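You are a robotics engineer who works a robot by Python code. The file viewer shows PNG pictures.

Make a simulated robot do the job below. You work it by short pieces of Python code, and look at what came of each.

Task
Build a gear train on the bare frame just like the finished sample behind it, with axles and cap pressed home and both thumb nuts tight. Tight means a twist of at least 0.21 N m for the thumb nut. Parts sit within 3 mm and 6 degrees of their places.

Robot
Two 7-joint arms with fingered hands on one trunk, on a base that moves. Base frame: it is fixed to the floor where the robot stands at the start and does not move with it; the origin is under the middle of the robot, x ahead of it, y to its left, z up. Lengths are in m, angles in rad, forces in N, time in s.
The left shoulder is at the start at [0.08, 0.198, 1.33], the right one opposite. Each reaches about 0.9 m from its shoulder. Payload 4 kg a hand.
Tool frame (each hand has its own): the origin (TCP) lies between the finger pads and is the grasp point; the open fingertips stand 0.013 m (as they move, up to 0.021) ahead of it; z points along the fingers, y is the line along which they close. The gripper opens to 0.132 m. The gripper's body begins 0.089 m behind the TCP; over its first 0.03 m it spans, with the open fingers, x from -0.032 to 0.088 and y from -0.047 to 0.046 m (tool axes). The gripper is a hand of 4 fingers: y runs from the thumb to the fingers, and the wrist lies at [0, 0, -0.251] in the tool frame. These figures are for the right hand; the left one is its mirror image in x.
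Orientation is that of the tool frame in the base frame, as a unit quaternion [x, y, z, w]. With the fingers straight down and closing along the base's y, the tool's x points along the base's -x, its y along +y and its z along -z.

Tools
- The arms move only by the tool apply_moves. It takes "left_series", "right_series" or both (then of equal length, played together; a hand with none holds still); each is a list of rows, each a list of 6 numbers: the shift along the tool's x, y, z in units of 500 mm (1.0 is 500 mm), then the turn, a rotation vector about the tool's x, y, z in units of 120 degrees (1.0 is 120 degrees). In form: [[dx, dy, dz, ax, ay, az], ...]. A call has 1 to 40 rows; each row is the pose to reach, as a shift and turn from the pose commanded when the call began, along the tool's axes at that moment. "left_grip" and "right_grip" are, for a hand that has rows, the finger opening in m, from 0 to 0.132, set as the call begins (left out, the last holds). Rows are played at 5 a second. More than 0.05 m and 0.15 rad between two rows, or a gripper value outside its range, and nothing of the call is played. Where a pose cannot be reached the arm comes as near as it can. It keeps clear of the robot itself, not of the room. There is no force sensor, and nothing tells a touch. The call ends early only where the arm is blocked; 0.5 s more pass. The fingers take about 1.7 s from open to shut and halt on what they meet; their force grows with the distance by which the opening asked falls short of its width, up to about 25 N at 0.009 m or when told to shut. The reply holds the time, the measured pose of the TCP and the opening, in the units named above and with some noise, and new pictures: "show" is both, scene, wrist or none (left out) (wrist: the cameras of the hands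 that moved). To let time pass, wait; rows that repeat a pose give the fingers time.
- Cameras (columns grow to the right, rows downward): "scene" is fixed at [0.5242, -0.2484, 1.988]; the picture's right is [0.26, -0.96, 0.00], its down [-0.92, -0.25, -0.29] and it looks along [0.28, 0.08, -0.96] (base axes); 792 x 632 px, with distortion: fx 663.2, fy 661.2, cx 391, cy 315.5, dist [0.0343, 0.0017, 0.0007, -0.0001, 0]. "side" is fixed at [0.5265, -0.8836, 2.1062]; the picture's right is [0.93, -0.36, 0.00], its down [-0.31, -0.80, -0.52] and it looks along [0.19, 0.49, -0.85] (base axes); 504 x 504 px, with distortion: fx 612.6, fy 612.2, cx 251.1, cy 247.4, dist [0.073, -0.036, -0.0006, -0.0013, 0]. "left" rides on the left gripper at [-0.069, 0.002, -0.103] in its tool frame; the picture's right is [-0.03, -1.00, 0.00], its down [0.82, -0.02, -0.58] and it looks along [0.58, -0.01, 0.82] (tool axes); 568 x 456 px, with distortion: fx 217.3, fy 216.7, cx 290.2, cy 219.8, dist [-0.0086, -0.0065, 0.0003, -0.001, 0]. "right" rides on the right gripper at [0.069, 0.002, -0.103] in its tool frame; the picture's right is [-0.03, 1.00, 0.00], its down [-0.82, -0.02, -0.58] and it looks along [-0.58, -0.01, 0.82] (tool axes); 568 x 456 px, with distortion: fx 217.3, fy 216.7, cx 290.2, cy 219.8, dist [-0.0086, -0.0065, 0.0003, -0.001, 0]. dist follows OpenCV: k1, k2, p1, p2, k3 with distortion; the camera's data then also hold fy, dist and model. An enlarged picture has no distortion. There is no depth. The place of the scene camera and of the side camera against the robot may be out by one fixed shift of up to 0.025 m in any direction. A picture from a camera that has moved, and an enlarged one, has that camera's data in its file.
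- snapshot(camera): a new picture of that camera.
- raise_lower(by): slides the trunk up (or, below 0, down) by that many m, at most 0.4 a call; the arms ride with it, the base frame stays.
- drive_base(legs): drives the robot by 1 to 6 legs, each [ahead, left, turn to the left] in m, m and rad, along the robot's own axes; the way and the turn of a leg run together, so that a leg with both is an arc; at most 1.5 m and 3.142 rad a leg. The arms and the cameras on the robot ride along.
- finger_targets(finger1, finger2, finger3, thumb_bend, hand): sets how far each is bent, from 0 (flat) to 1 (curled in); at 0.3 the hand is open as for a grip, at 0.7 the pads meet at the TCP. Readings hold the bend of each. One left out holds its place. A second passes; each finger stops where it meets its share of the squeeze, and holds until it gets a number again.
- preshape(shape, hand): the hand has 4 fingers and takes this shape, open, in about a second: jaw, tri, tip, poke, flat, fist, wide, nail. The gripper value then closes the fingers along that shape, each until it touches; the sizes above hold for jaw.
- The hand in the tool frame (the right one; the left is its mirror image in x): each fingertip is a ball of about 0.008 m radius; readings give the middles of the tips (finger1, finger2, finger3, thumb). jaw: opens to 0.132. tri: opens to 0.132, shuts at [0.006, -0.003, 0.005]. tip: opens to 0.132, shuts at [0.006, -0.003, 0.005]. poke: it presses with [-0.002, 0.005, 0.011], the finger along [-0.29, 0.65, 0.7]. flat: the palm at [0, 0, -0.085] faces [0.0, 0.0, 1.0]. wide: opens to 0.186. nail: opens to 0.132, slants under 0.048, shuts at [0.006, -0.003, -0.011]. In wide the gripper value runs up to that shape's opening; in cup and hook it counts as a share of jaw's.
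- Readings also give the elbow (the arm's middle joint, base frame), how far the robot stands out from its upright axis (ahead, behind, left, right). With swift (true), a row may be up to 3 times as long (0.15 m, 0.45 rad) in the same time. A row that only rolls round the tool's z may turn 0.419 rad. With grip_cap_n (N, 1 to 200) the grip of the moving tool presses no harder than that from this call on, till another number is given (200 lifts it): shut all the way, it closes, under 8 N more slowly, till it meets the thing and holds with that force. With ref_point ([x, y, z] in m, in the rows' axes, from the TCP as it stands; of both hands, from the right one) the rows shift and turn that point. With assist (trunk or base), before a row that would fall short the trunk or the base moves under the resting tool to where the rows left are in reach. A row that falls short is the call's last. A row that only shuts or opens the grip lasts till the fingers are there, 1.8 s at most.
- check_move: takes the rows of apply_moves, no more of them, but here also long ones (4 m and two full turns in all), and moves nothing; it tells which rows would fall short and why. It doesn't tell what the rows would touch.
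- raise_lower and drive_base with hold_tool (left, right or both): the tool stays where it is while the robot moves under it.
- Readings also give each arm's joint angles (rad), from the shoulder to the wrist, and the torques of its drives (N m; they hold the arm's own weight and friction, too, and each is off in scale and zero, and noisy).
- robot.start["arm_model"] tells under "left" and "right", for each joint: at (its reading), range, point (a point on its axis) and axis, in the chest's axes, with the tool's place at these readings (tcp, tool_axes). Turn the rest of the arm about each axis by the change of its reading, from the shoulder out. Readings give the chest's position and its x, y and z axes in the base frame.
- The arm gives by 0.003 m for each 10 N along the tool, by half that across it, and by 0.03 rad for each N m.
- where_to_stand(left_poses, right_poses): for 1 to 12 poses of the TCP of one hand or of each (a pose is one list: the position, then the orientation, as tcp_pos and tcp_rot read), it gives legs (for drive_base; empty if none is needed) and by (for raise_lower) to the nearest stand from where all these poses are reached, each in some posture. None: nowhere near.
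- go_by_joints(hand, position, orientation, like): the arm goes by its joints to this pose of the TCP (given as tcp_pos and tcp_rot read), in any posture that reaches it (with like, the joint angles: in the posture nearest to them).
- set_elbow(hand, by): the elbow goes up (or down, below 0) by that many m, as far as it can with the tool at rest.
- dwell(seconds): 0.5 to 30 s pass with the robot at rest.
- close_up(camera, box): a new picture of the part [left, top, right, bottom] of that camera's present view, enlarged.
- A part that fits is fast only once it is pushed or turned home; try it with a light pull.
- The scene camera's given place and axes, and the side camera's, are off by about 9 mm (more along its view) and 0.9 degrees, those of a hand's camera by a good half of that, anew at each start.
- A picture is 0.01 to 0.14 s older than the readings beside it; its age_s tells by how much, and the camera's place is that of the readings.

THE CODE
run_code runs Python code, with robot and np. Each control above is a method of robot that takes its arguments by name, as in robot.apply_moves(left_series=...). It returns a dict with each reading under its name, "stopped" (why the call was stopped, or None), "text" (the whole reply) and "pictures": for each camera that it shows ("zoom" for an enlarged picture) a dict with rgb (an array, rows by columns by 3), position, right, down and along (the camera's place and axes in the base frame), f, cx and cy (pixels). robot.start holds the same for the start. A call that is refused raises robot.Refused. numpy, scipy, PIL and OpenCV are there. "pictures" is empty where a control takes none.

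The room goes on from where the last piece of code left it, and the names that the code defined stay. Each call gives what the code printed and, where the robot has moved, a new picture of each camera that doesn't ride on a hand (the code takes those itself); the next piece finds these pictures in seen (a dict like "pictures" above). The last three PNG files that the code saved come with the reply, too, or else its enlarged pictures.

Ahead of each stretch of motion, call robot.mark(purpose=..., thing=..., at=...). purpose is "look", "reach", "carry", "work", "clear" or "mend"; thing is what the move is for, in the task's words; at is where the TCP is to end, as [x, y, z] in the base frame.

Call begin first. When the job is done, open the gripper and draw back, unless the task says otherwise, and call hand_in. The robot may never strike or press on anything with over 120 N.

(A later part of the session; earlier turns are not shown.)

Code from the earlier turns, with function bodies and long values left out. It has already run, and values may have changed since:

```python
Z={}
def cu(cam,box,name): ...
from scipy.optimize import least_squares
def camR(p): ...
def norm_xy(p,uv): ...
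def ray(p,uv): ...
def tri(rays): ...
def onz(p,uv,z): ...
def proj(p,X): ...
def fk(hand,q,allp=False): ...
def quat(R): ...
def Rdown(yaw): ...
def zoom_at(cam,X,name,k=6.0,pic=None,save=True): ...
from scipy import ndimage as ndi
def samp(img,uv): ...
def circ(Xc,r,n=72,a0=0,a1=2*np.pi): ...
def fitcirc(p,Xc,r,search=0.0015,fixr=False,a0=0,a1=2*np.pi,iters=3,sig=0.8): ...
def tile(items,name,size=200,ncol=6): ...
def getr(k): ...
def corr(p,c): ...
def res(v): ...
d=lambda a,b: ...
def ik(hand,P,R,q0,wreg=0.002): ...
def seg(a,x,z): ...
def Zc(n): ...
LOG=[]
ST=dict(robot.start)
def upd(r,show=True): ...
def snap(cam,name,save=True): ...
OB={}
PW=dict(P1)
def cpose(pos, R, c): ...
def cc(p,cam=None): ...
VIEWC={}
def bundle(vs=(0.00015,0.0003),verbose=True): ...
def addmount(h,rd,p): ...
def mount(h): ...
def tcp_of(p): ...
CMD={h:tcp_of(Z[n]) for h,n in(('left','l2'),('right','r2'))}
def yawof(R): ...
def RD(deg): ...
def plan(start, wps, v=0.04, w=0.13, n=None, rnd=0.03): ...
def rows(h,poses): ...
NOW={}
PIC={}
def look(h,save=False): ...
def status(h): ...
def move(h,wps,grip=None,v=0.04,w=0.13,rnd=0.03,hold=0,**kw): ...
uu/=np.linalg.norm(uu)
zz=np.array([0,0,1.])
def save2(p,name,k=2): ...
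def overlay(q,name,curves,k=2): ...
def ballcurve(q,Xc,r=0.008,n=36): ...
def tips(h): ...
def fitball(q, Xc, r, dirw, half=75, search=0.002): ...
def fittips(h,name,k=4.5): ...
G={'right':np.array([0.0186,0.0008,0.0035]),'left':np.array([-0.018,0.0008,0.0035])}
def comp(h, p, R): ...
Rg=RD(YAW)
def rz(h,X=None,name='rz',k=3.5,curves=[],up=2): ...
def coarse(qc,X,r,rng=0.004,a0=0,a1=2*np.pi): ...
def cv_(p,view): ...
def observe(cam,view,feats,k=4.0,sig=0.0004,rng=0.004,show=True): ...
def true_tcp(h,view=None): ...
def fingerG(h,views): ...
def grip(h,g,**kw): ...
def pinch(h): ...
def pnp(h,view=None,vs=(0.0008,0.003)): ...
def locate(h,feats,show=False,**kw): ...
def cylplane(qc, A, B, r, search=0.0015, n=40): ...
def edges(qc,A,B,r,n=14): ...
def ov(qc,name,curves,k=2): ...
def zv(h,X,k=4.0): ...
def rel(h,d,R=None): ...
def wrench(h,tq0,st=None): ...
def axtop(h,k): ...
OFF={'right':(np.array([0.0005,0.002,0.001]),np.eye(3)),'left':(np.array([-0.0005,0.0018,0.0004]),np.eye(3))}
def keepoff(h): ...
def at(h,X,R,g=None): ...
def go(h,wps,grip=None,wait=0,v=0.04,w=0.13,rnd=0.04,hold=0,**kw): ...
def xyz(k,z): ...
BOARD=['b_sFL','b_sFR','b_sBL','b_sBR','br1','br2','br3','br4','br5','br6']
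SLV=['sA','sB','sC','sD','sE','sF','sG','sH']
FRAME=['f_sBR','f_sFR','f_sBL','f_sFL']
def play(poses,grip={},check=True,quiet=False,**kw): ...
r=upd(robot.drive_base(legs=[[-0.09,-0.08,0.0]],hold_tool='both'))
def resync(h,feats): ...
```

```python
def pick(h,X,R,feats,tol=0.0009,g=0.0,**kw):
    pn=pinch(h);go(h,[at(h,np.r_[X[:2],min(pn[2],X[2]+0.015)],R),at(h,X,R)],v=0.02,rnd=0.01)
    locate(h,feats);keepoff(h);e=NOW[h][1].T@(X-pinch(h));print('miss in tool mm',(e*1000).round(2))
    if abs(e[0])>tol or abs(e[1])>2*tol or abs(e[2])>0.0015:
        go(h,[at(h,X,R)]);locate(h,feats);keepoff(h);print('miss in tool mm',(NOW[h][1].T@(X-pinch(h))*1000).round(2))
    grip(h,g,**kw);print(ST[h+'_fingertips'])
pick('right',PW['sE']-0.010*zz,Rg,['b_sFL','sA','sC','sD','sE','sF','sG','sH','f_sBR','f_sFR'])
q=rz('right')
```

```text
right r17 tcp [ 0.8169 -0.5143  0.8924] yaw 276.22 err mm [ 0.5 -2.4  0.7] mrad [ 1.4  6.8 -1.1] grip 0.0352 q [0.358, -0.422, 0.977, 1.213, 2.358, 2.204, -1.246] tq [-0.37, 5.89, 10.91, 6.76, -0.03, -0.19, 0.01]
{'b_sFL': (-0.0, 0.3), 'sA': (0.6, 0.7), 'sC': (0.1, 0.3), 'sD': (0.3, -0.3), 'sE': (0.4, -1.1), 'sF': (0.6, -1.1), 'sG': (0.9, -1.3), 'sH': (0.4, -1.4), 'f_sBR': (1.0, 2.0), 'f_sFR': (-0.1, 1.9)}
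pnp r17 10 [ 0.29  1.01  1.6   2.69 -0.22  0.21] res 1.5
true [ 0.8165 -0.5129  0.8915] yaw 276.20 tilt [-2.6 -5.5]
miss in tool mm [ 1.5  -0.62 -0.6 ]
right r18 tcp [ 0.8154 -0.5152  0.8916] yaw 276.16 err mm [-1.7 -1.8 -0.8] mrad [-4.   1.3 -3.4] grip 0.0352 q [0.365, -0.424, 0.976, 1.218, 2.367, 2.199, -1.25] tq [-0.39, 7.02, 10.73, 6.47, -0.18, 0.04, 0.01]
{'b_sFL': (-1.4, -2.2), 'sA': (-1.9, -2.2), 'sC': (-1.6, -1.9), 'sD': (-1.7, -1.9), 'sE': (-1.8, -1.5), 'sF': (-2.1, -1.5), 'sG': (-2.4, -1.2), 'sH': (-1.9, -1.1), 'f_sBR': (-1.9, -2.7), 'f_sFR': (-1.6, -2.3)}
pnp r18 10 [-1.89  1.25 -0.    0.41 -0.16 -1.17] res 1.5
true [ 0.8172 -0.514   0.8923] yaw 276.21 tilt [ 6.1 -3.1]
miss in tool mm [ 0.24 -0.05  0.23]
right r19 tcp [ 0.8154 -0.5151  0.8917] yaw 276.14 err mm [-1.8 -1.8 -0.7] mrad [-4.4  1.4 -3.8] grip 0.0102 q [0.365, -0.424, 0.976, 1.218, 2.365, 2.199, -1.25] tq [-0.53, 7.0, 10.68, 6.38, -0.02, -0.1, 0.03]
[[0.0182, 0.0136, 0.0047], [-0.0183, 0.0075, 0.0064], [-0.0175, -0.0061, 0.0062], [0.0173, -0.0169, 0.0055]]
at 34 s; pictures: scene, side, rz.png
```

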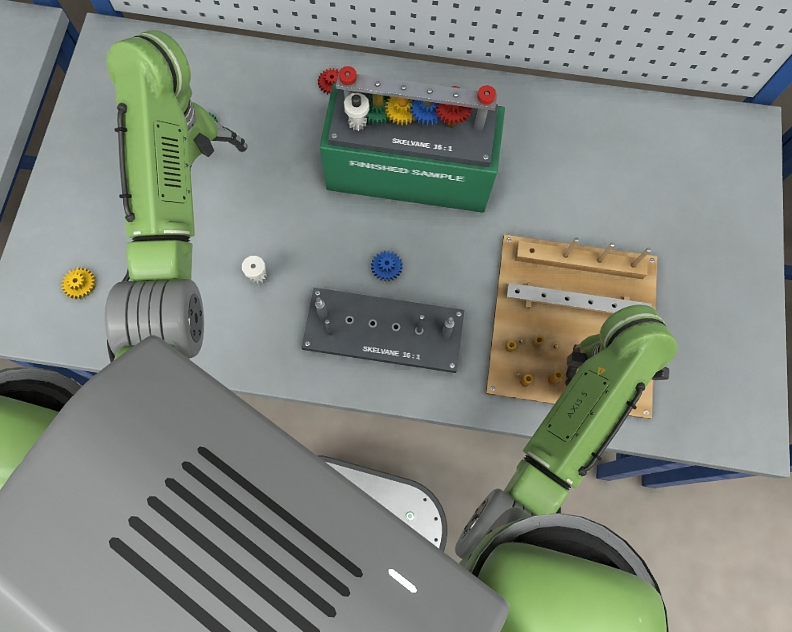

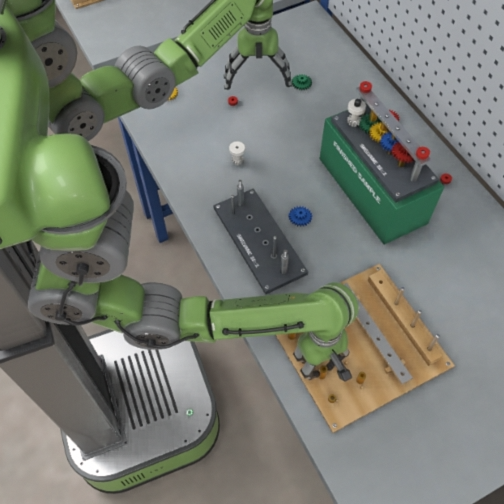

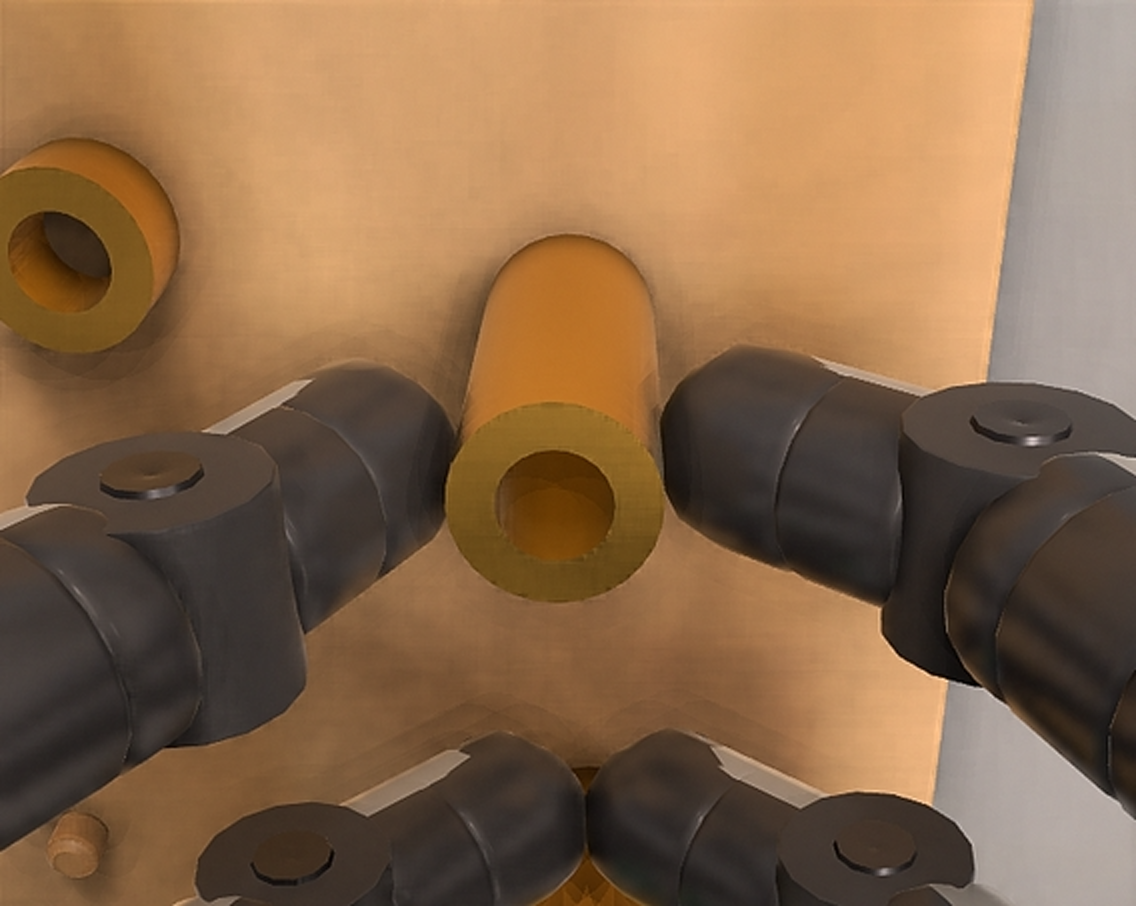

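```python
def keepoff(h):
    g=G[h];OFF[h]=(NOW[h][0]+NOW[h][1]@g-CMD[h][0]-CMD[h][1]@g,np.eye(3))
def fitmodel(views,model,x0,sig,search=(14,8,4,3),edge_sig=0.4):
    # model(x,view)->list of 3D polylines; search along image normals (px)
    x=np.array(x0,float);x0=x.copy();imgs=[np.log(ndi.gaussian_filter(q['rgb'].astype(float),(0.8,0.8,0))+25) for q in views]
    for sr in search:
        T=[]
        for q,img in zip(views,imgs):
            U=[proj(q,c) for c in model(x,q)];N=[]
            for u in U:
                t=np.gradient(u,axis=0);N.append(np.c_[t[:,1],-t[:,0]]/np.linalg.norm(t,axis=1)[:,None])
            U=np.vstack(U);N=np.vstack(N);s=np.arange(-sr-1,sr+1.01,0.25);I=samp(img,U[:,None]+s[None,:,None]*N[:,None])
            g=np.linalg.norm(np.gradient(I,axis=1),axis=2)[:,4:-4];k=(g*np.exp(-0.5*(s[4:-4]/sr)**2)).argmax(1);gm=g[np.arange(len(k)),k]
            T.append((U+s[4:-4][k][:,None]*N,N,np.clip(gm/0.008,0,1)))
        def f(x):
            r=[]
            for q,(E,N,w) in zip(views,T):r.append(w*((proj(q,np.vstack(model(x,q)))-E)*N).sum(1)/edge_sig)
            r=np.concatenate(r);c=max(sr/4,1)*1.5;r=np.sign(r)*c*np.sqrt(np.log1p((r/c)**2));return np.r_[r*0.3,(x-x0)/sig]
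        o=least_squares(f,x,x_scale=sig);x=o.x
    return x,np.median(np.abs(o.fun))/0.3*edge_sig
def cyl_frame(q,T,ax):
    d=q['position']-T;e1=d-ax*(d@ax);dist=np.linalg.norm(e1);e1/=dist;return e1,np.cross(ax,e1),dist
def arc(Cn,e1,e2,r,a0,a1,n):
    a=np.linspace(a0,a1,n);return Cn+r*(np.outer(np.cos(a),e1)+np.outer(np.sin(a),e2))
def axis_of(x):a=np.array([x[3],x[4],1.]);return a/np.linalg.norm(a)
def sleeve_model(L,ro=0.008,ri=0.00435,skip=0.022):
    def m(x,q):
        T=x[:3];ax=axis_of(x);e1,e2,dist=cyl_frame(q,T,ax);al=np.arccos(ro/dist);out=[arc(T,e1,e2,ro,0,2*np.pi,50),arc(T,e1,e2,ri,0,2*np.pi,40),arc(T-L*ax,e1,e2,ro,-al*0.85,al*0.85,40)]
        if L>skip+0.004:
            for sg in(1,-1):out.append(T+ro*(np.cos(al)*e1+sg*np.sin(al)*e2)-np.outer(np.linspace(skip,L,12),ax))
        return out
    return m
def held_sleeve(h,L,d,k=5):
    pp=pinch(h);q=zv(h,pp,k);T=coarse(q,pp+d*zz,0.00435,0.004);m=sleeve_model(L)
    x,e=fitmodel([q],m,np.r_[T,0,0],np.array([0.003,0.003,0.0007,0.05,0.05]),search=(20,14,8,4,3));ov(q,'z_'+h,m(x,q))
    T=x[:3];B=T-L*axis_of(x);print('top-pinch',((T-pp)*1000).round(2),'tilt deg',np.degrees(x[3:]).round(1),'res',round(e,2));return T,B
keepoff('right');pn=pinch('right')
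robot.mark(purpose='carry',thing='spacer sleeve',at=list(at('right',xyz('h4',0.902),Rg)[0]))
go('right',[at('right',pn+0.05*zz,Rg),at('right',xyz(PW['h4']+0.12*uu,1.008),Rg),at('right',xyz('h4',1.008),Rg),at('right',xyz('h4',0.986),Rg)])
locate('right',FRAME+['h1','h2','h3','white','blue']);keepoff('right');T,B=held_sleeve('right',0.040,0.010);print('B-axle top',(B-PW['h4']-0.08*zz)*1000,'T',(T-PW['h4'])*1000)
```

```text
right r20 tcp [ 0.8349 -0.2116  0.9895] yaw 276.10 err mm [-0.6 -1.5  0.7] mrad [ 2.4  4.1 -3. ] grip 0.0 q [-0.463, -0.309, 1.15, 1.119, 2.11, 2.566, -0.679] tq [-0.3, 8.45, 11.6, 6.98, -0.15, -0.02, -0.05]
{'f_sBR': (-0.7, -2.9), 'f_sFR': (-1.1, -2.9), 'f_sBL': (-0.4, -1.7), 'h2': (-0.8, -2.3), 'h3': (-0.8, -2.5), 'blue': (-0.4, -2.6)}
pnp r20 6 [-0.64  1.84  2.36  0.56 -0.81 -2.39] res 0.8
true [ 0.8355 -0.2087  0.9886] yaw 276.19 tilt [-2.1  2.1]
top-pinch [-1.5   0.46  9.94] tilt deg [0.2 2.4] res 0.37
B-axle top [0.0544 1.9157 8.0619] T [  0.2118   3.5963 128.0263]
at 38 s; pictures: scene, side, z_right.png
```

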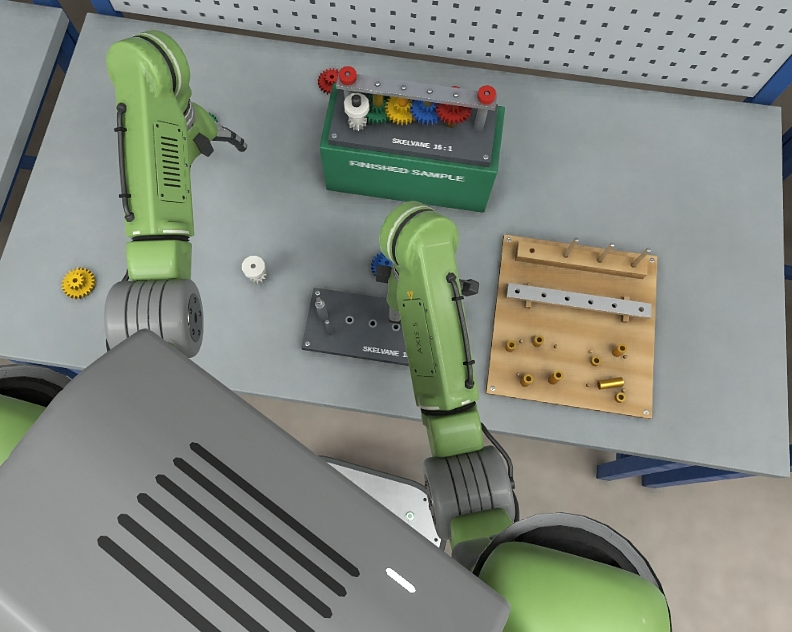

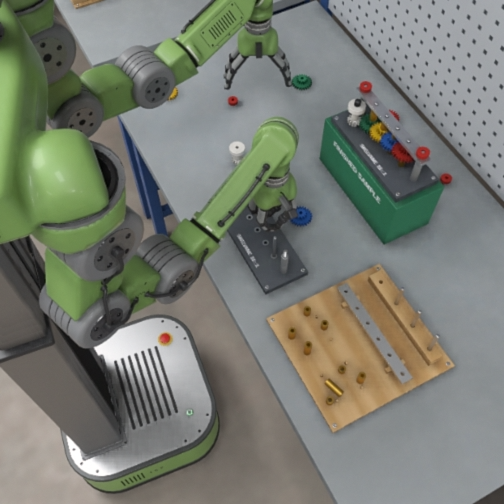

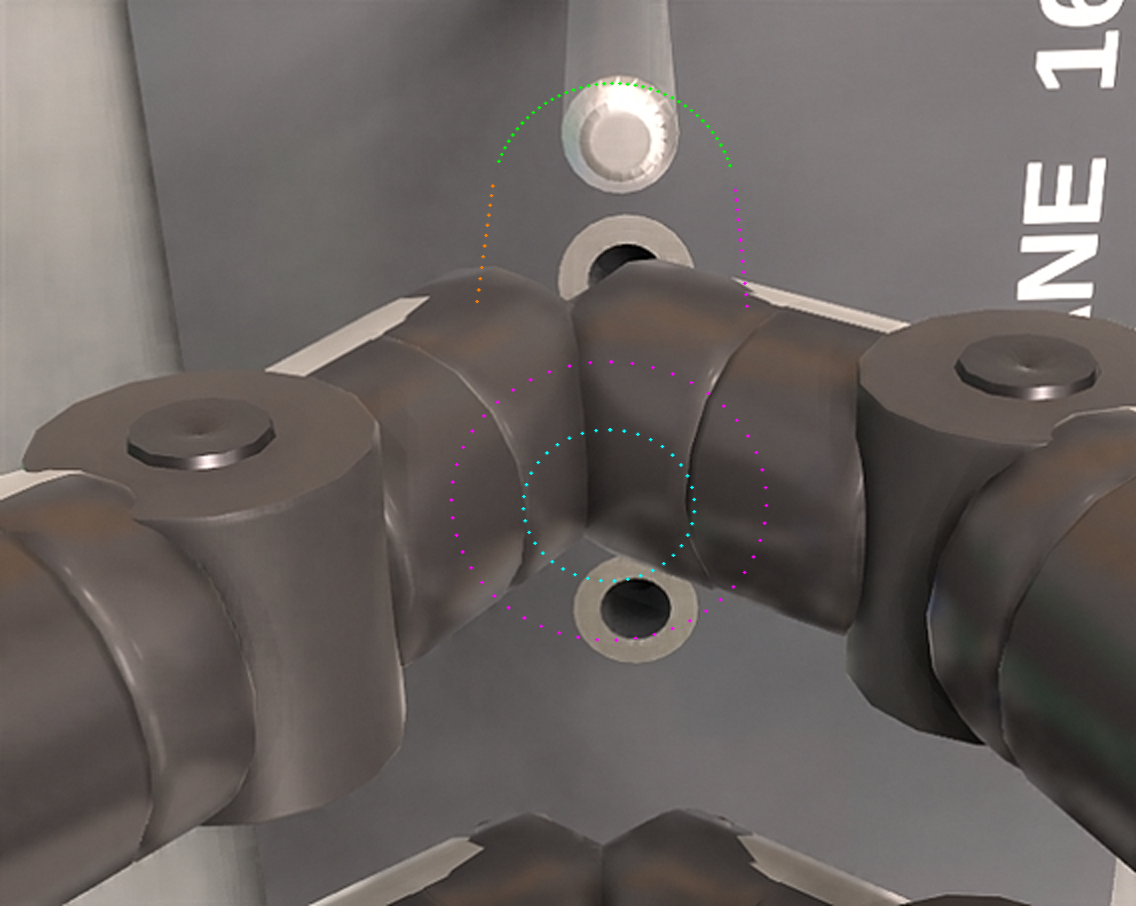

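```python
qs=zv('scene',[0.83,-0.56,0.87],6);qd=zv('side',[0.83,-0.56,0.87],6);ov(qs,'z_scene',[],1.5);ov(qd,'z_side',[],2)
print(ST['right_fingertips'],ST['right_bend'])
for l in LOG[-4:]:print(l['time'],l['right_grip_width'],l['right_bend'],l['right_fingertips'])
```

```text
[[0.0179, 0.004, 0.0047], [-0.0169, 0.004, 0.0047], [-0.0172, -0.0045, 0.005], [0.018, -0.0052, 0.0043]] [0.72, 0.71, 0.71, 0.72]
32.2 0.0352 [0.6, 0.6, 0.6, 0.59] [[0.0187, 0.0247, 0.0046], [-0.0171, 0.0249, 0.0049], [-0.0179, -0.0258, 0.0048], [0.0182, -0.0246, 0.0052]]
32.7 0.0352 [0.6, 0.6, 0.6, 0.59] [[0.0187, 0.0247, 0.0046], [-0.0171, 0.0249, 0.0049], [-0.0179, -0.0258, 0.0048], [0.0182, -0.0246, 0.0052]]
34.2 0.0102 [0.66, 0.7, 0.7, 0.64] [[0.0182, 0.0136, 0.0047], [-0.0183, 0.0075, 0.0064], [-0.0175, -0.0061, 0.0062], [0.0173, -0.0169, 0.0055]]
37.8 0.0 [0.72, 0.71, 0.71, 0.72] [[0.0179, 0.004, 0.0047], [-0.0169, 0.004, 0.0047], [-0.0172, -0.0045, 0.005], [0.018, -0.0052, 0.0043]]
at 38 s; pictures: z_scene.png, z_side.png
```

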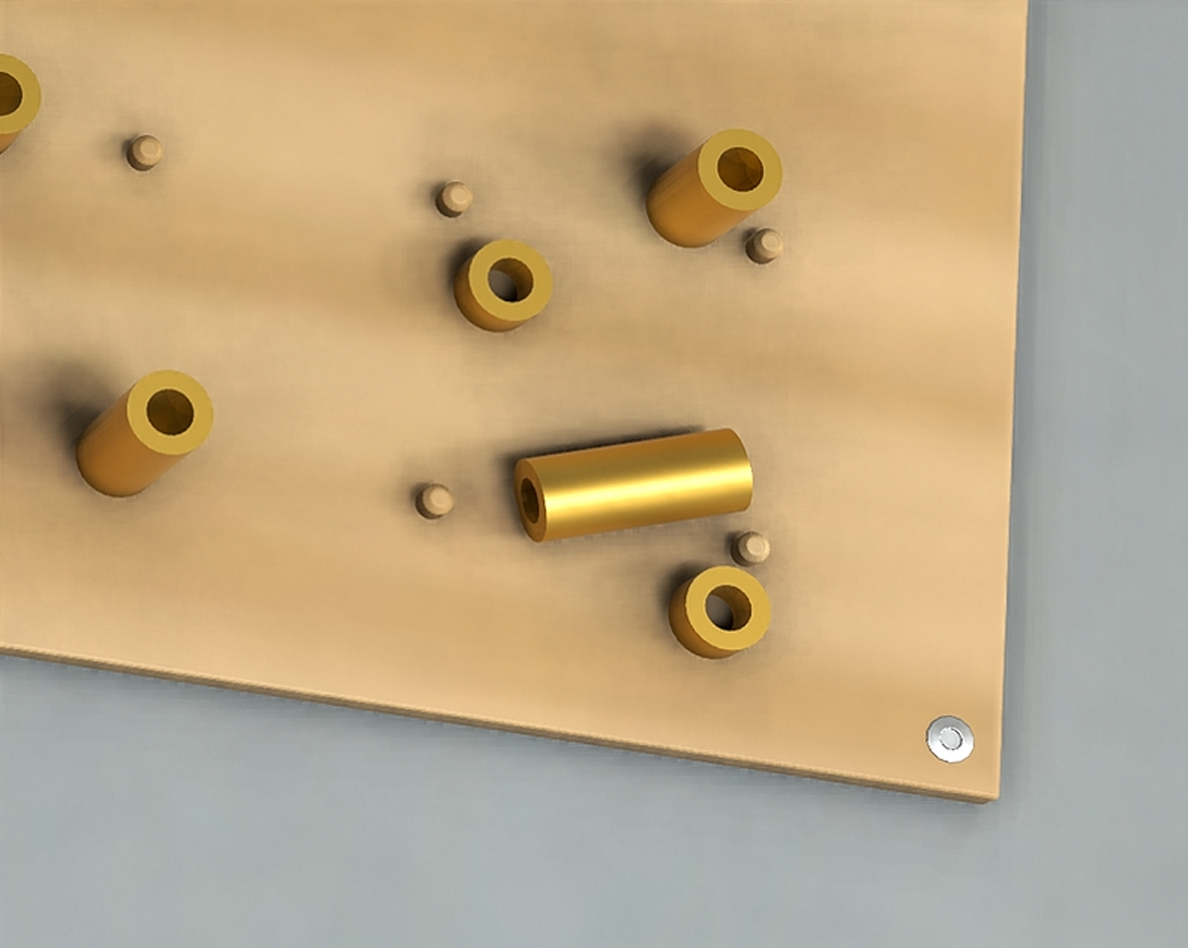

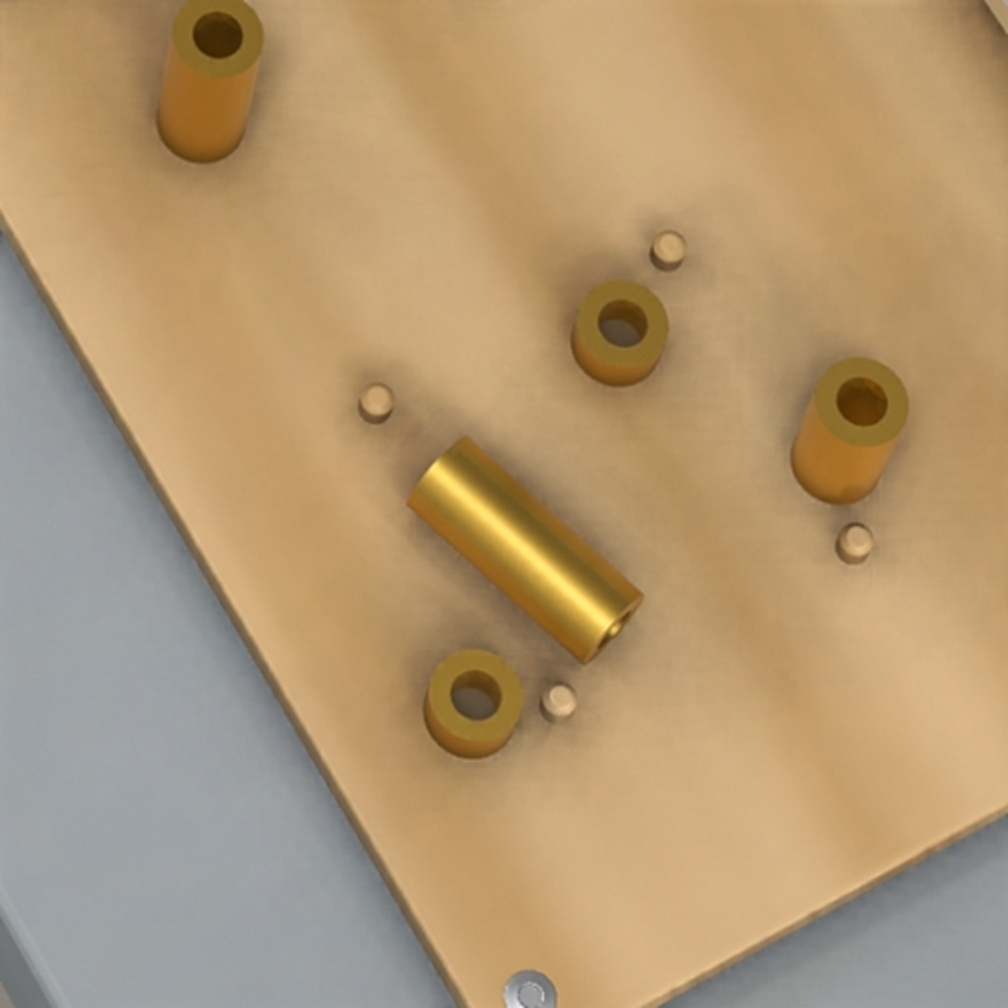

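```python
q=Z['rz'];VIEWC['r19']=VIEWC['r18'];qv=cv_(q,'r19');P,R=true_tcp('right','r19')
m=sleeve_model(0.04);x,e=fitmodel([qv],m,np.r_[coarse(qv,PW['sE'],0.00435),0,0],np.array([0.003,0.003,0.0003,0.05,0.05]));print('top',x[:3]-PW['sE'],'tilt',np.degrees(x[3:]),e)
print('axis at pinch height in tool',R.T@(x[:3]-0.01*axis_of(x)-P))
Pn,Rn=tcp_of(q)
cur=m(x,qv)
for i,y in((0,0.0136),(3,-0.0169)):
    sgn=1 if i<2 else -1;X,r,E=fitball(q,Pn+Rn@np.array([0.0188,y+0.0005,0.0022]),0.008,Rn@np.array([0,-sgn*0.8,0.6]),half=85,search=0.001);print(i,Rn.T@(X-Pn),r)
ov(qv,'z_right',cur)
print(robot.start['text'][:0], [ (k,PW[k]) for k in SLV])
```

```text
top [ 0.0007  0.0001 -0.0002] tilt [ 0.6179 -0.1432] 0.21942211260029532
axis at pinch height in tool [ 0.0191 -0.0001  0.0026]
0 [0.019  0.0151 0.0022] 0.007739305937932807
3 [ 0.0183 -0.0158  0.0021] 0.007866138619999411
 [('sA', array([ 0.849 , -0.3902,  0.88  ])), ('sB', array([ 0.8704, -0.4342,  0.88  ])), ('sC', array([ 0.7956, -0.4284,  0.8899])), ('sD', array([ 0.8121, -0.4734,  0.9   ])), ('sE', array([ 0.8188, -0.533 ,  0.9   ])), ('sF', array([ 0.8632, -0.5377,  0.87  ])), ('sG', array([ 0.8896, -0.571 ,  0.8899])), ('sH', array([ 0.8176, -0.5859,  0.87  ]))]
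at 38 s; pictures: z_right.png
```

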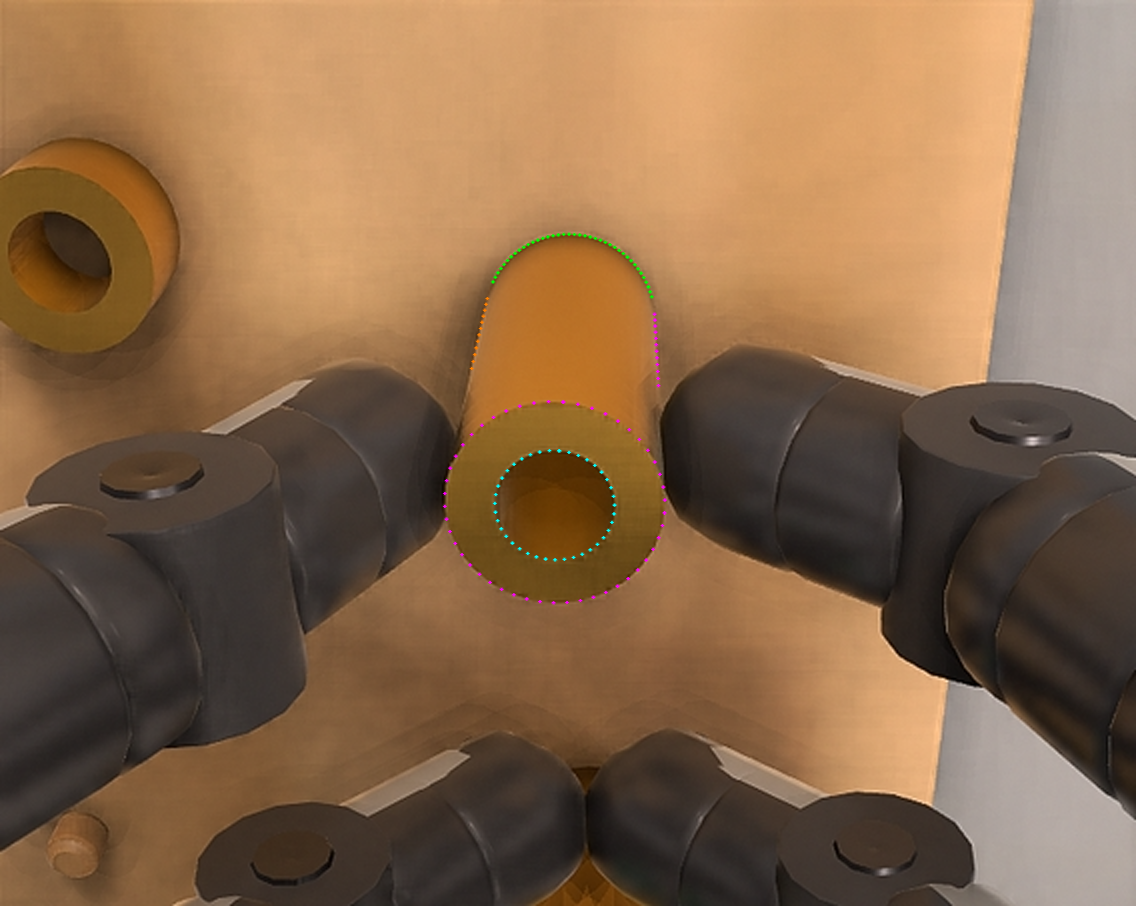

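```python
SLV.remove('sE')
Xs,rs,_=fitcirc(qs,coarse(qs,PW['sH'],0.00435,0.01),0.00435,search=0.0007);Xd,_,_=fitcirc(qd,coarse(qd,PW['sH'],0.00435,0.01),0.00435,search=0.0007);print(Xs,Xd,PW['sH']);PW['sH']=(Xs+Xd)/2
for key in [k for k in OB if k[0] in('sE','sH')]:del OB[key]
R1=RD(225)
robot.mark(purpose='reach',thing='spacer sleeve',at=list(at('right',xyz('sD',0.89),R1)[0]))
go('right',[at('right',xyz(PW['sD']-0.07*uu,0.975),RD(235)),at('right',xyz('sD',0.945),R1),at('right',xyz('sD',0.915),R1)],grip=0.03)
locate('right',BOARD+SLV+FRAME,show=True);keepoff('right');print(OFF['right'][0],pinch('right')-PW['sD'])
save2(PIC['right'],'R')
```

```text
[ 0.8113 -0.5883  0.87  ] [ 0.8113 -0.5882  0.87  ] [ 0.8176 -0.5859  0.87  ]
right r21 tcp [ 0.8267 -0.4633  0.9189] yaw 224.99 err mm [ 0.8 -1.5  1.5] mrad [ 1.5  0.9 -0.2] grip 0.0302 q [0.22, -0.379, 0.871, 1.368, 2.255, 2.368, -0.323] tq [-0.9, 6.41, 10.39, 7.02, -0.04, -0.15, 0.07]
{'br1': (2.7, 1.7), 'br2': (2.7, 1.2), 'br5': (2.4, 0.1), 'br6': (2.2, -0.2), 'sA': (1.7, 1.6), 'sB': (1.7, 1.1), 'sD': (1.2, 0.8), 'sF': (1.3, 0.3), 'sG': (1.6, 0.0), 'f_sBR': (2.0, 2.5)}
pnp r21 10 [ 0.2  -1.03  0.33  2.66  0.43 -0.85] res 1.2
true [ 0.8259 -0.4637  0.9179] yaw 225.04 tilt [-2.8 -0.4]
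[-0.     -0.0019  0.0005] [ 0.0001 -0.0033  0.0158]
at 41 s; pictures: scene, side, fit_r21.png, R.png
```

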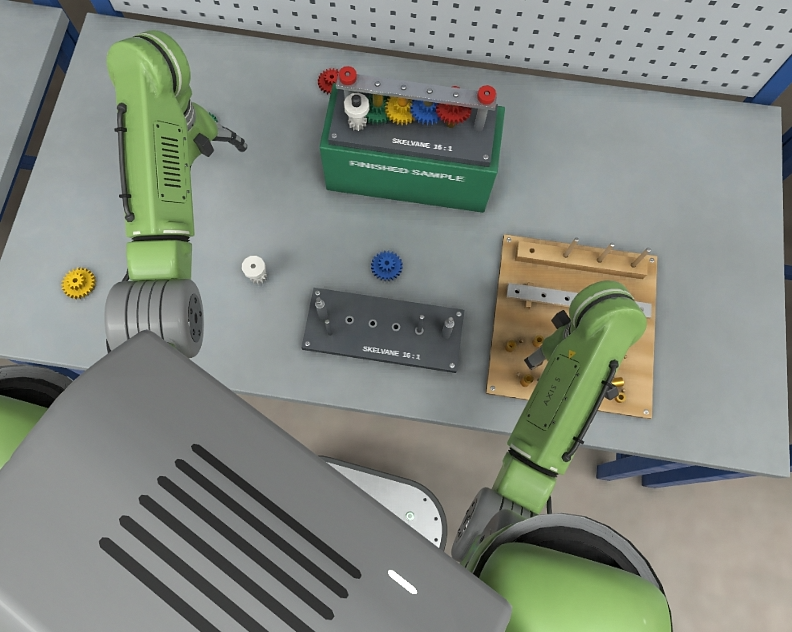

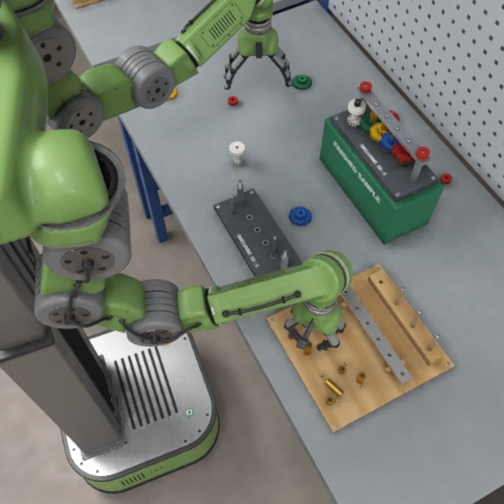

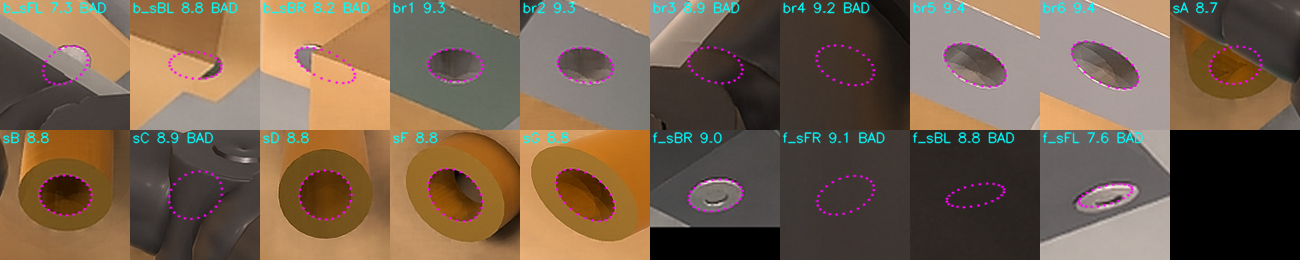

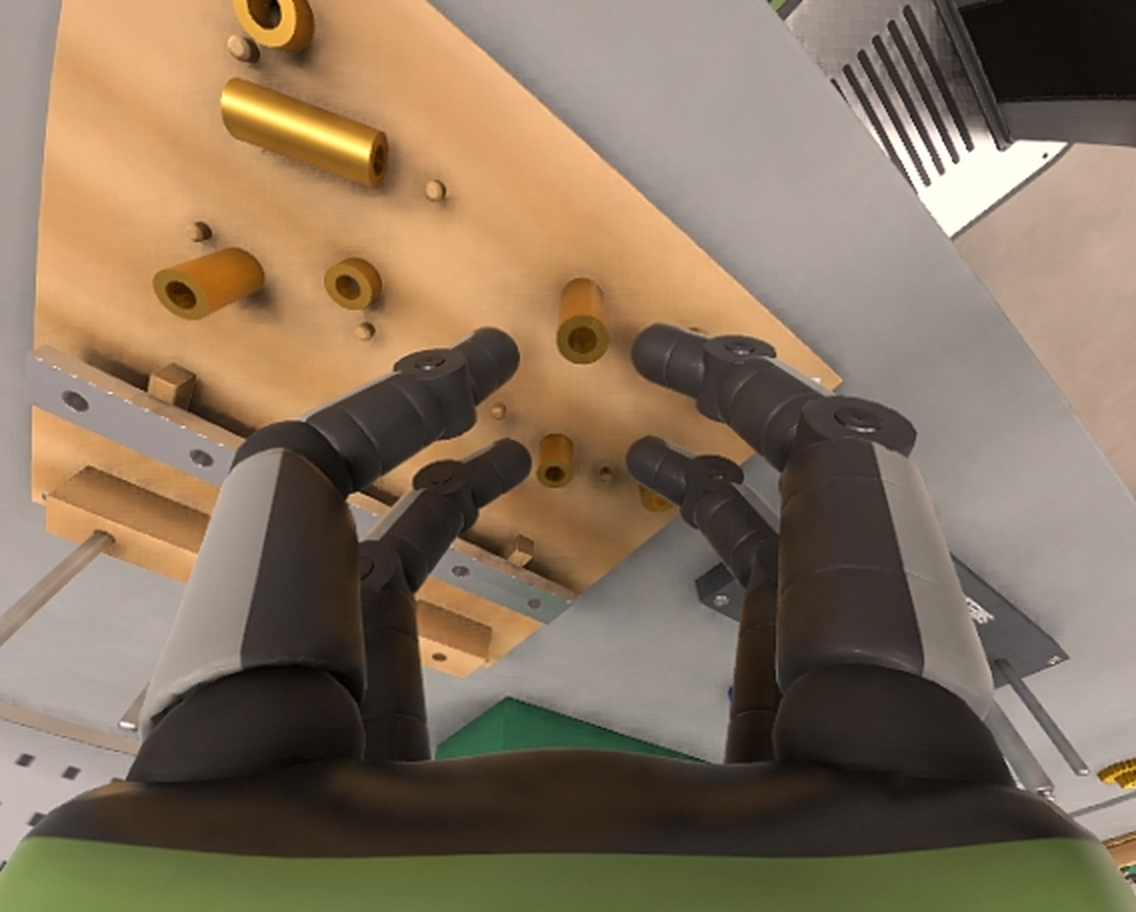

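```python
pick('right',PW['sD']-0.008*zz,R1,['br1','br2','br5','br6','sB','sD','sF','sG'],grip_cap_n=5)
def tipsnow(h):print(ST['time'],ST[h+'_grip_width'],ST[h+'_bend'],(np.array(ST[h+'_fingertips'])*1000).round(1).tolist())
tipsnow('right')
upd(robot.dwell(seconds=0.6));tipsnow('right');look('right');locate('right',['br1','br2','br5','br6','sB','sF','sG'])
T,B=held_sleeve('right',0.040,0.008);print(NOW['right'][1].T@(T-pinch('right')))
```

```text
right r22 tcp [ 0.8264 -0.4605  0.8932] yaw 224.95 err mm [ 0.5 -2.  -0.5] mrad [ 1.5  3.2 -0.9] grip 0.0302 q [0.211, -0.351, 0.791, 1.368, 2.318, 2.274, -0.25] tq [-0.03, 6.26, 10.35, 6.88, 0.01, -0.12, 0.06]
{'br1': (0.1, -0.8), 'br2': (-0.2, -0.8), 'br5': (-0.9, -0.3), 'sB': (0.0, -0.6), 'sD': (0.1, -0.4), 'sF': (-0.4, -0.1), 'sG': (-0.7, 0.1)}
pnp r22 7 [ 0.35  0.52 -0.53  2.03  0.47 -2.29] res 0.8
true [ 0.826  -0.4602  0.8938] yaw 225.07 tilt [-4.  -0.5]
miss in tool mm [ 0.3   0.05 -0.35]
right r23 tcp [ 0.8266 -0.4603  0.8936] yaw 224.97 err mm [ 0.8 -1.9 -0.1] mrad [ 1.2  2.1 -0.5] grip 0.0087 q [0.209, -0.351, 0.791, 1.368, 2.318, 2.274, -0.25] tq [-0.38, 6.85, 9.96, 6.72, -0.04, -0.11, -0.02]
[[0.0176, 0.0154, 0.0051], [-0.0173, 0.0082, 0.0054], [-0.0186, -0.0083, 0.005], [0.0188, -0.0146, 0.0059]]
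42.7 0.0087 [0.66, 0.7, 0.7, 0.66] [[17.6, 15.4, 5.1], [-17.3, 8.2, 5.4], [-18.6, -8.3, 5.0], [18.8, -14.6, 5.9]]
43.3 0.0071 [0.67, 0.71, 0.71, 0.67] [[18.9, 14.0, 4.7], [-17.5, 6.3, 4.4], [-18.2, -5.5, 4.8], [18.5, -13.1, 5.0]]
{'br1': (0.1, -0.8), 'br5': (-0.9, -0.2), 'sB': (0.1, -0.5), 'sF': (-0.3, -0.1), 'sG': (-0.6, 0.2)}
pnp r24 5 [ 0.37  0.36 -0.58  1.47  0.49 -2.5 ] res 0.9
true [ 0.8262 -0.4602  0.8941] yaw 225.11 tilt [-2.2 -0.5]
top-pinch [-1.11  0.42  7.79] tilt deg [-0.8  0.2] res 0.23
[ 0.0005  0.0011 -0.0078]
at 43 s; pictures: scene, side, z_right.png
```

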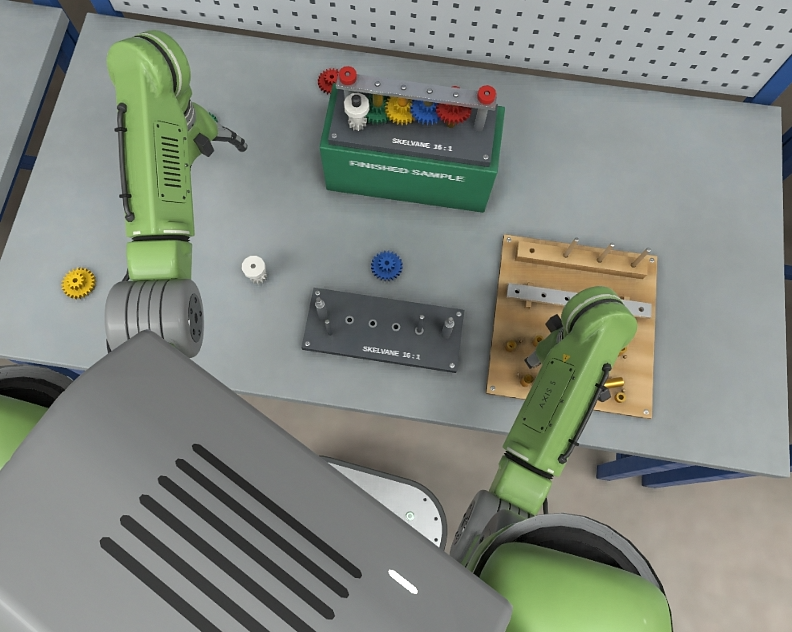

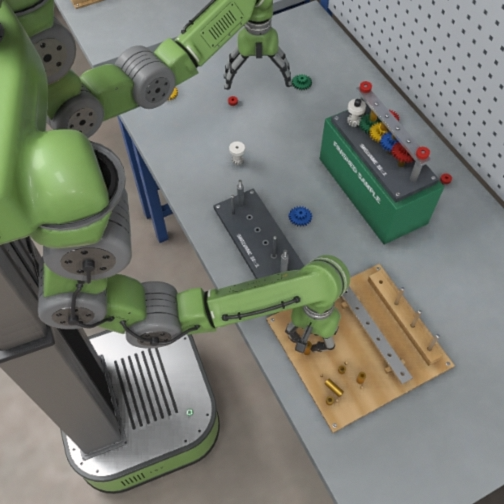

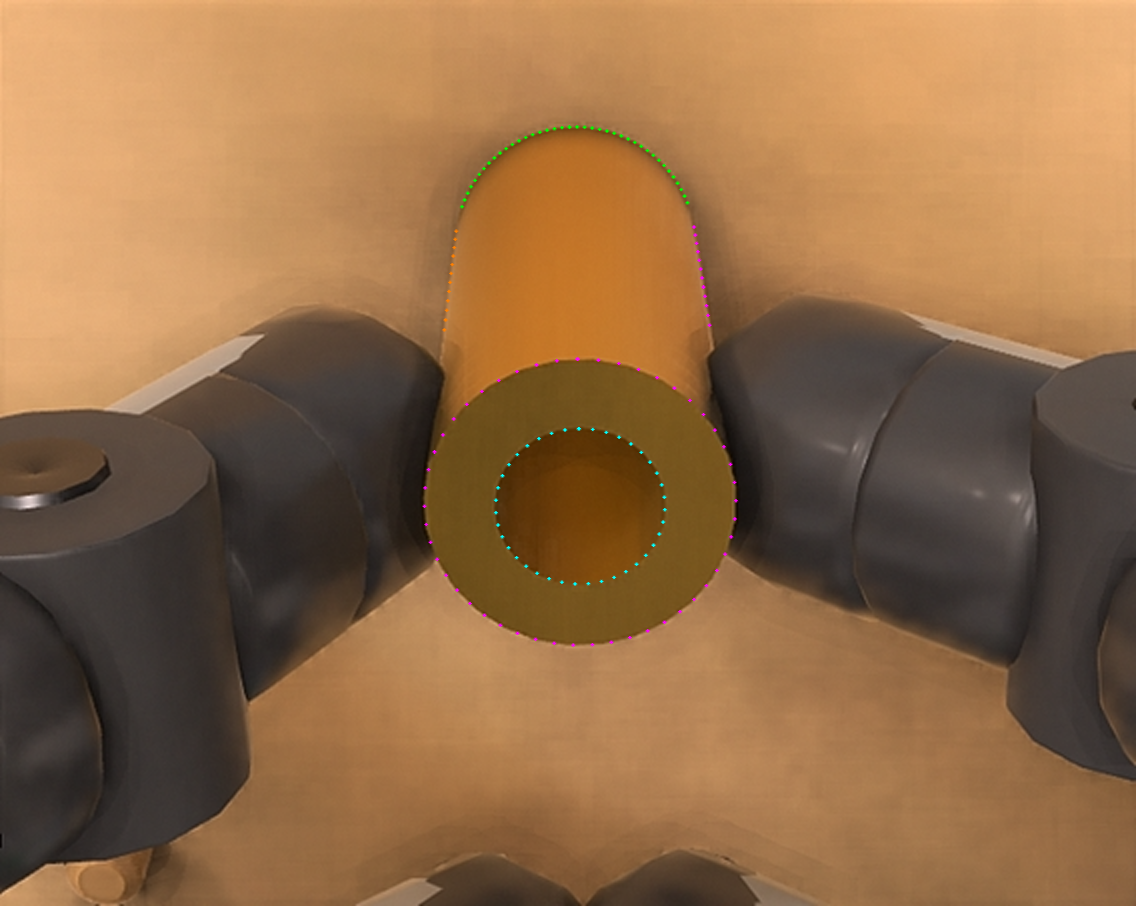

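```python
robot.mark(purpose='carry',thing='spacer sleeve',at=list(at('right',xyz('h4',0.902),Rg)[0]))
play({'right':[rel('right',0.002*zz),rel('right',0.004*zz)]},grip_cap_n=3);tipsnow('right')
locate('right',['br1','br2','br5','br6','sB','sF','sG'])
T,B=held_sleeve('right',0.040,0.008);print(NOW['right'][1].T@(T-pinch('right')),B)
```

```text
right r25 tcp [ 0.8247 -0.4606  0.8976] yaw 225.08 err mm [-1.1 -2.2 -0.1] mrad [0.9 0.9 1.4] grip 0.0061 q [0.213, -0.36, 0.803, 1.374, 2.309, 2.288, -0.262] tq [-0.53, 7.54, 10.05, 6.74, -0.08, -0.02, 0.01]
44.0 0.0061 [0.66, 0.71, 0.71, 0.67] [[18.9, 14.0, 4.7], [-17.5, 6.3, 4.4], [-18.2, -5.5, 4.8], [18.3, -12.5, 5.4]]
{'br1': (-0.3, -0.1), 'br5': (-1.0, -0.1), 'sB': (-0.5, -0.1), 'sF': (-0.8, -0.0), 'sG': (-0.9, 0.1)}
pnp r25 5 [-0.22  0.55  0.15  1.27 -0.37 -1.66] res 0.7
true [ 0.8252 -0.4606  0.8977] yaw 225.14 tilt [-1.  -0.9]
top-pinch [-1.08  0.19  7.39] tilt deg [-0.5 -0.9] res 0.23
[ 0.0006  0.0009 -0.0074] [ 0.8109 -0.4727  0.863 ]
at 44 s; pictures: scene, side, z_right.png
```

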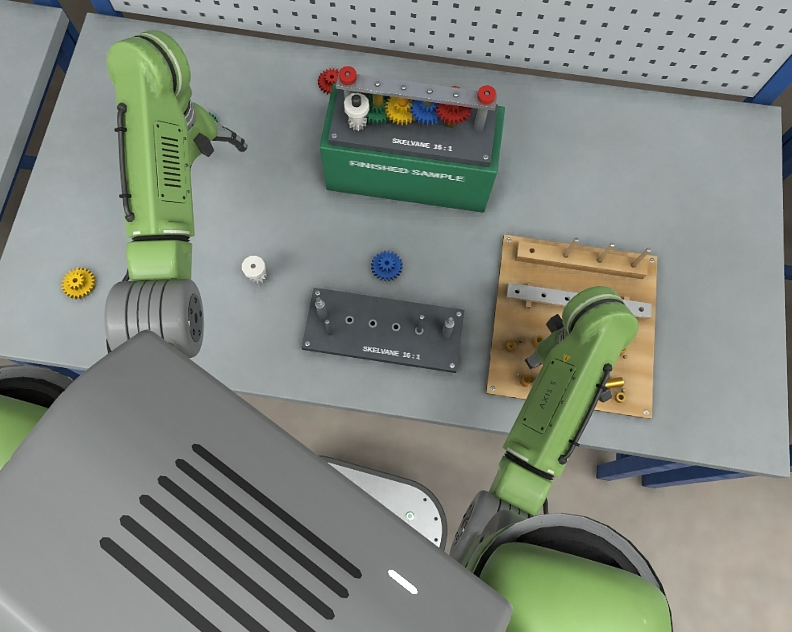

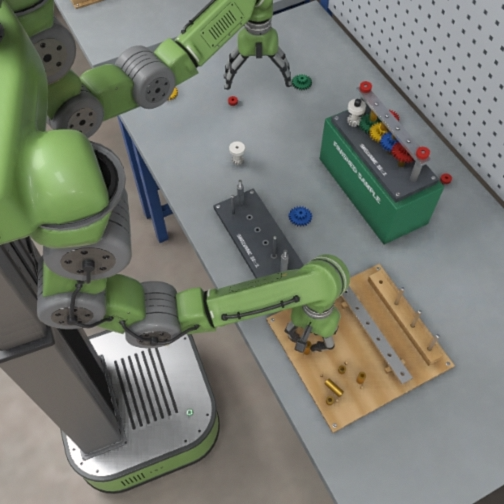

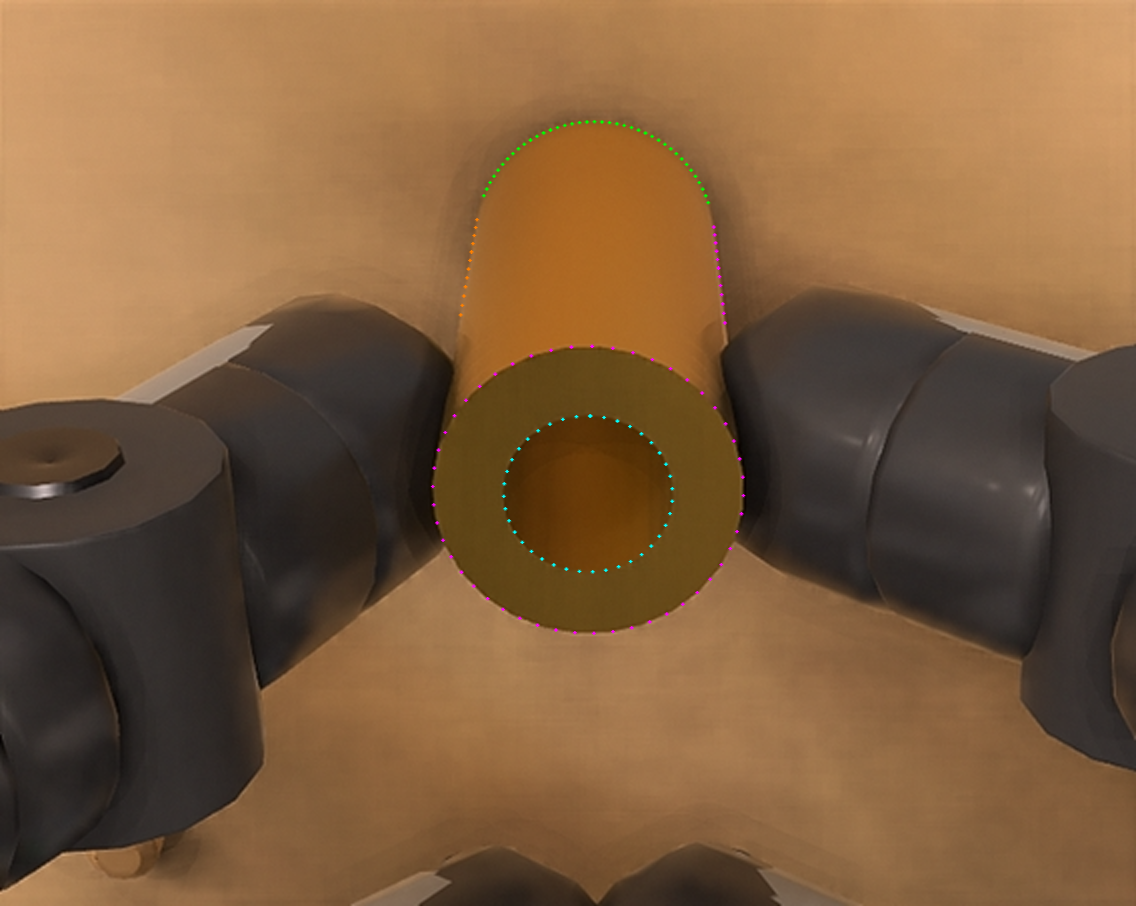

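```python
keepoff('right');pn=pinch('right')
ps=[rel('right',d*zz) for d in(0.006,0.014)];st=ps[-1]
ps+=plan(st,[at('right',pn+0.06*zz,R1),at('right',xyz(PW['h4']+0.12*uu,1.008),RD(250)),at('right',xyz('h4',1.008),Rg),at('right',xyz('h4',0.988),Rg)],v=0.035,rnd=0.04)
play({'right':ps});tipsnow('right')
locate('right',FRAME+['h1','h2','h3','white','blue']);keepoff('right');T,B=held_sleeve('right',0.040,0.0075);print('B-axle top',(B-PW['h4']-0.08*zz)*1000,'T',(T-PW['h4'])*1000)
```

```text
right r26 tcp [ 0.8343 -0.2121  0.9904] yaw 276.06 err mm [ 0.1 -2.3  0.3] mrad [-3.8  5.2 -3.9] grip 0.0074 q [-0.464, -0.311, 1.136, 1.121, 2.121, 2.546, -0.663] tq [-0.04, 8.2, 11.29, 6.39, -0.04, -0.1, 0.02]
47.2 0.0074 [0.66, 0.71, 0.71, 0.67] [[18.9, 14.0, 4.7], [-17.6, 6.1, 4.1], [-18.2, -5.5, 4.8], [18.2, -13.6, 4.9]]
{'f_sBR': (-0.2, -1.8), 'f_sFR': (-0.3, -1.7), 'f_sBL': (0.0, -0.9), 'h2': (-0.2, -1.4), 'white': (0.0, 0.1)}
pnp r26 5 [-0.54  1.41  1.45  1.37  0.98 -0.04] res 0.6
true [ 0.8346 -0.2102  0.9899] yaw 276.09 tilt [-5.8 -5.2]
top-pinch [-0.91 -0.78  7.65] tilt deg [-0.2 -1.2] res 0.23
B-axle top [0.0779 1.6733 7.2075] T [ -0.0878   0.8432 127.1986]
at 47 s; pictures: scene, side, z_right.png
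```

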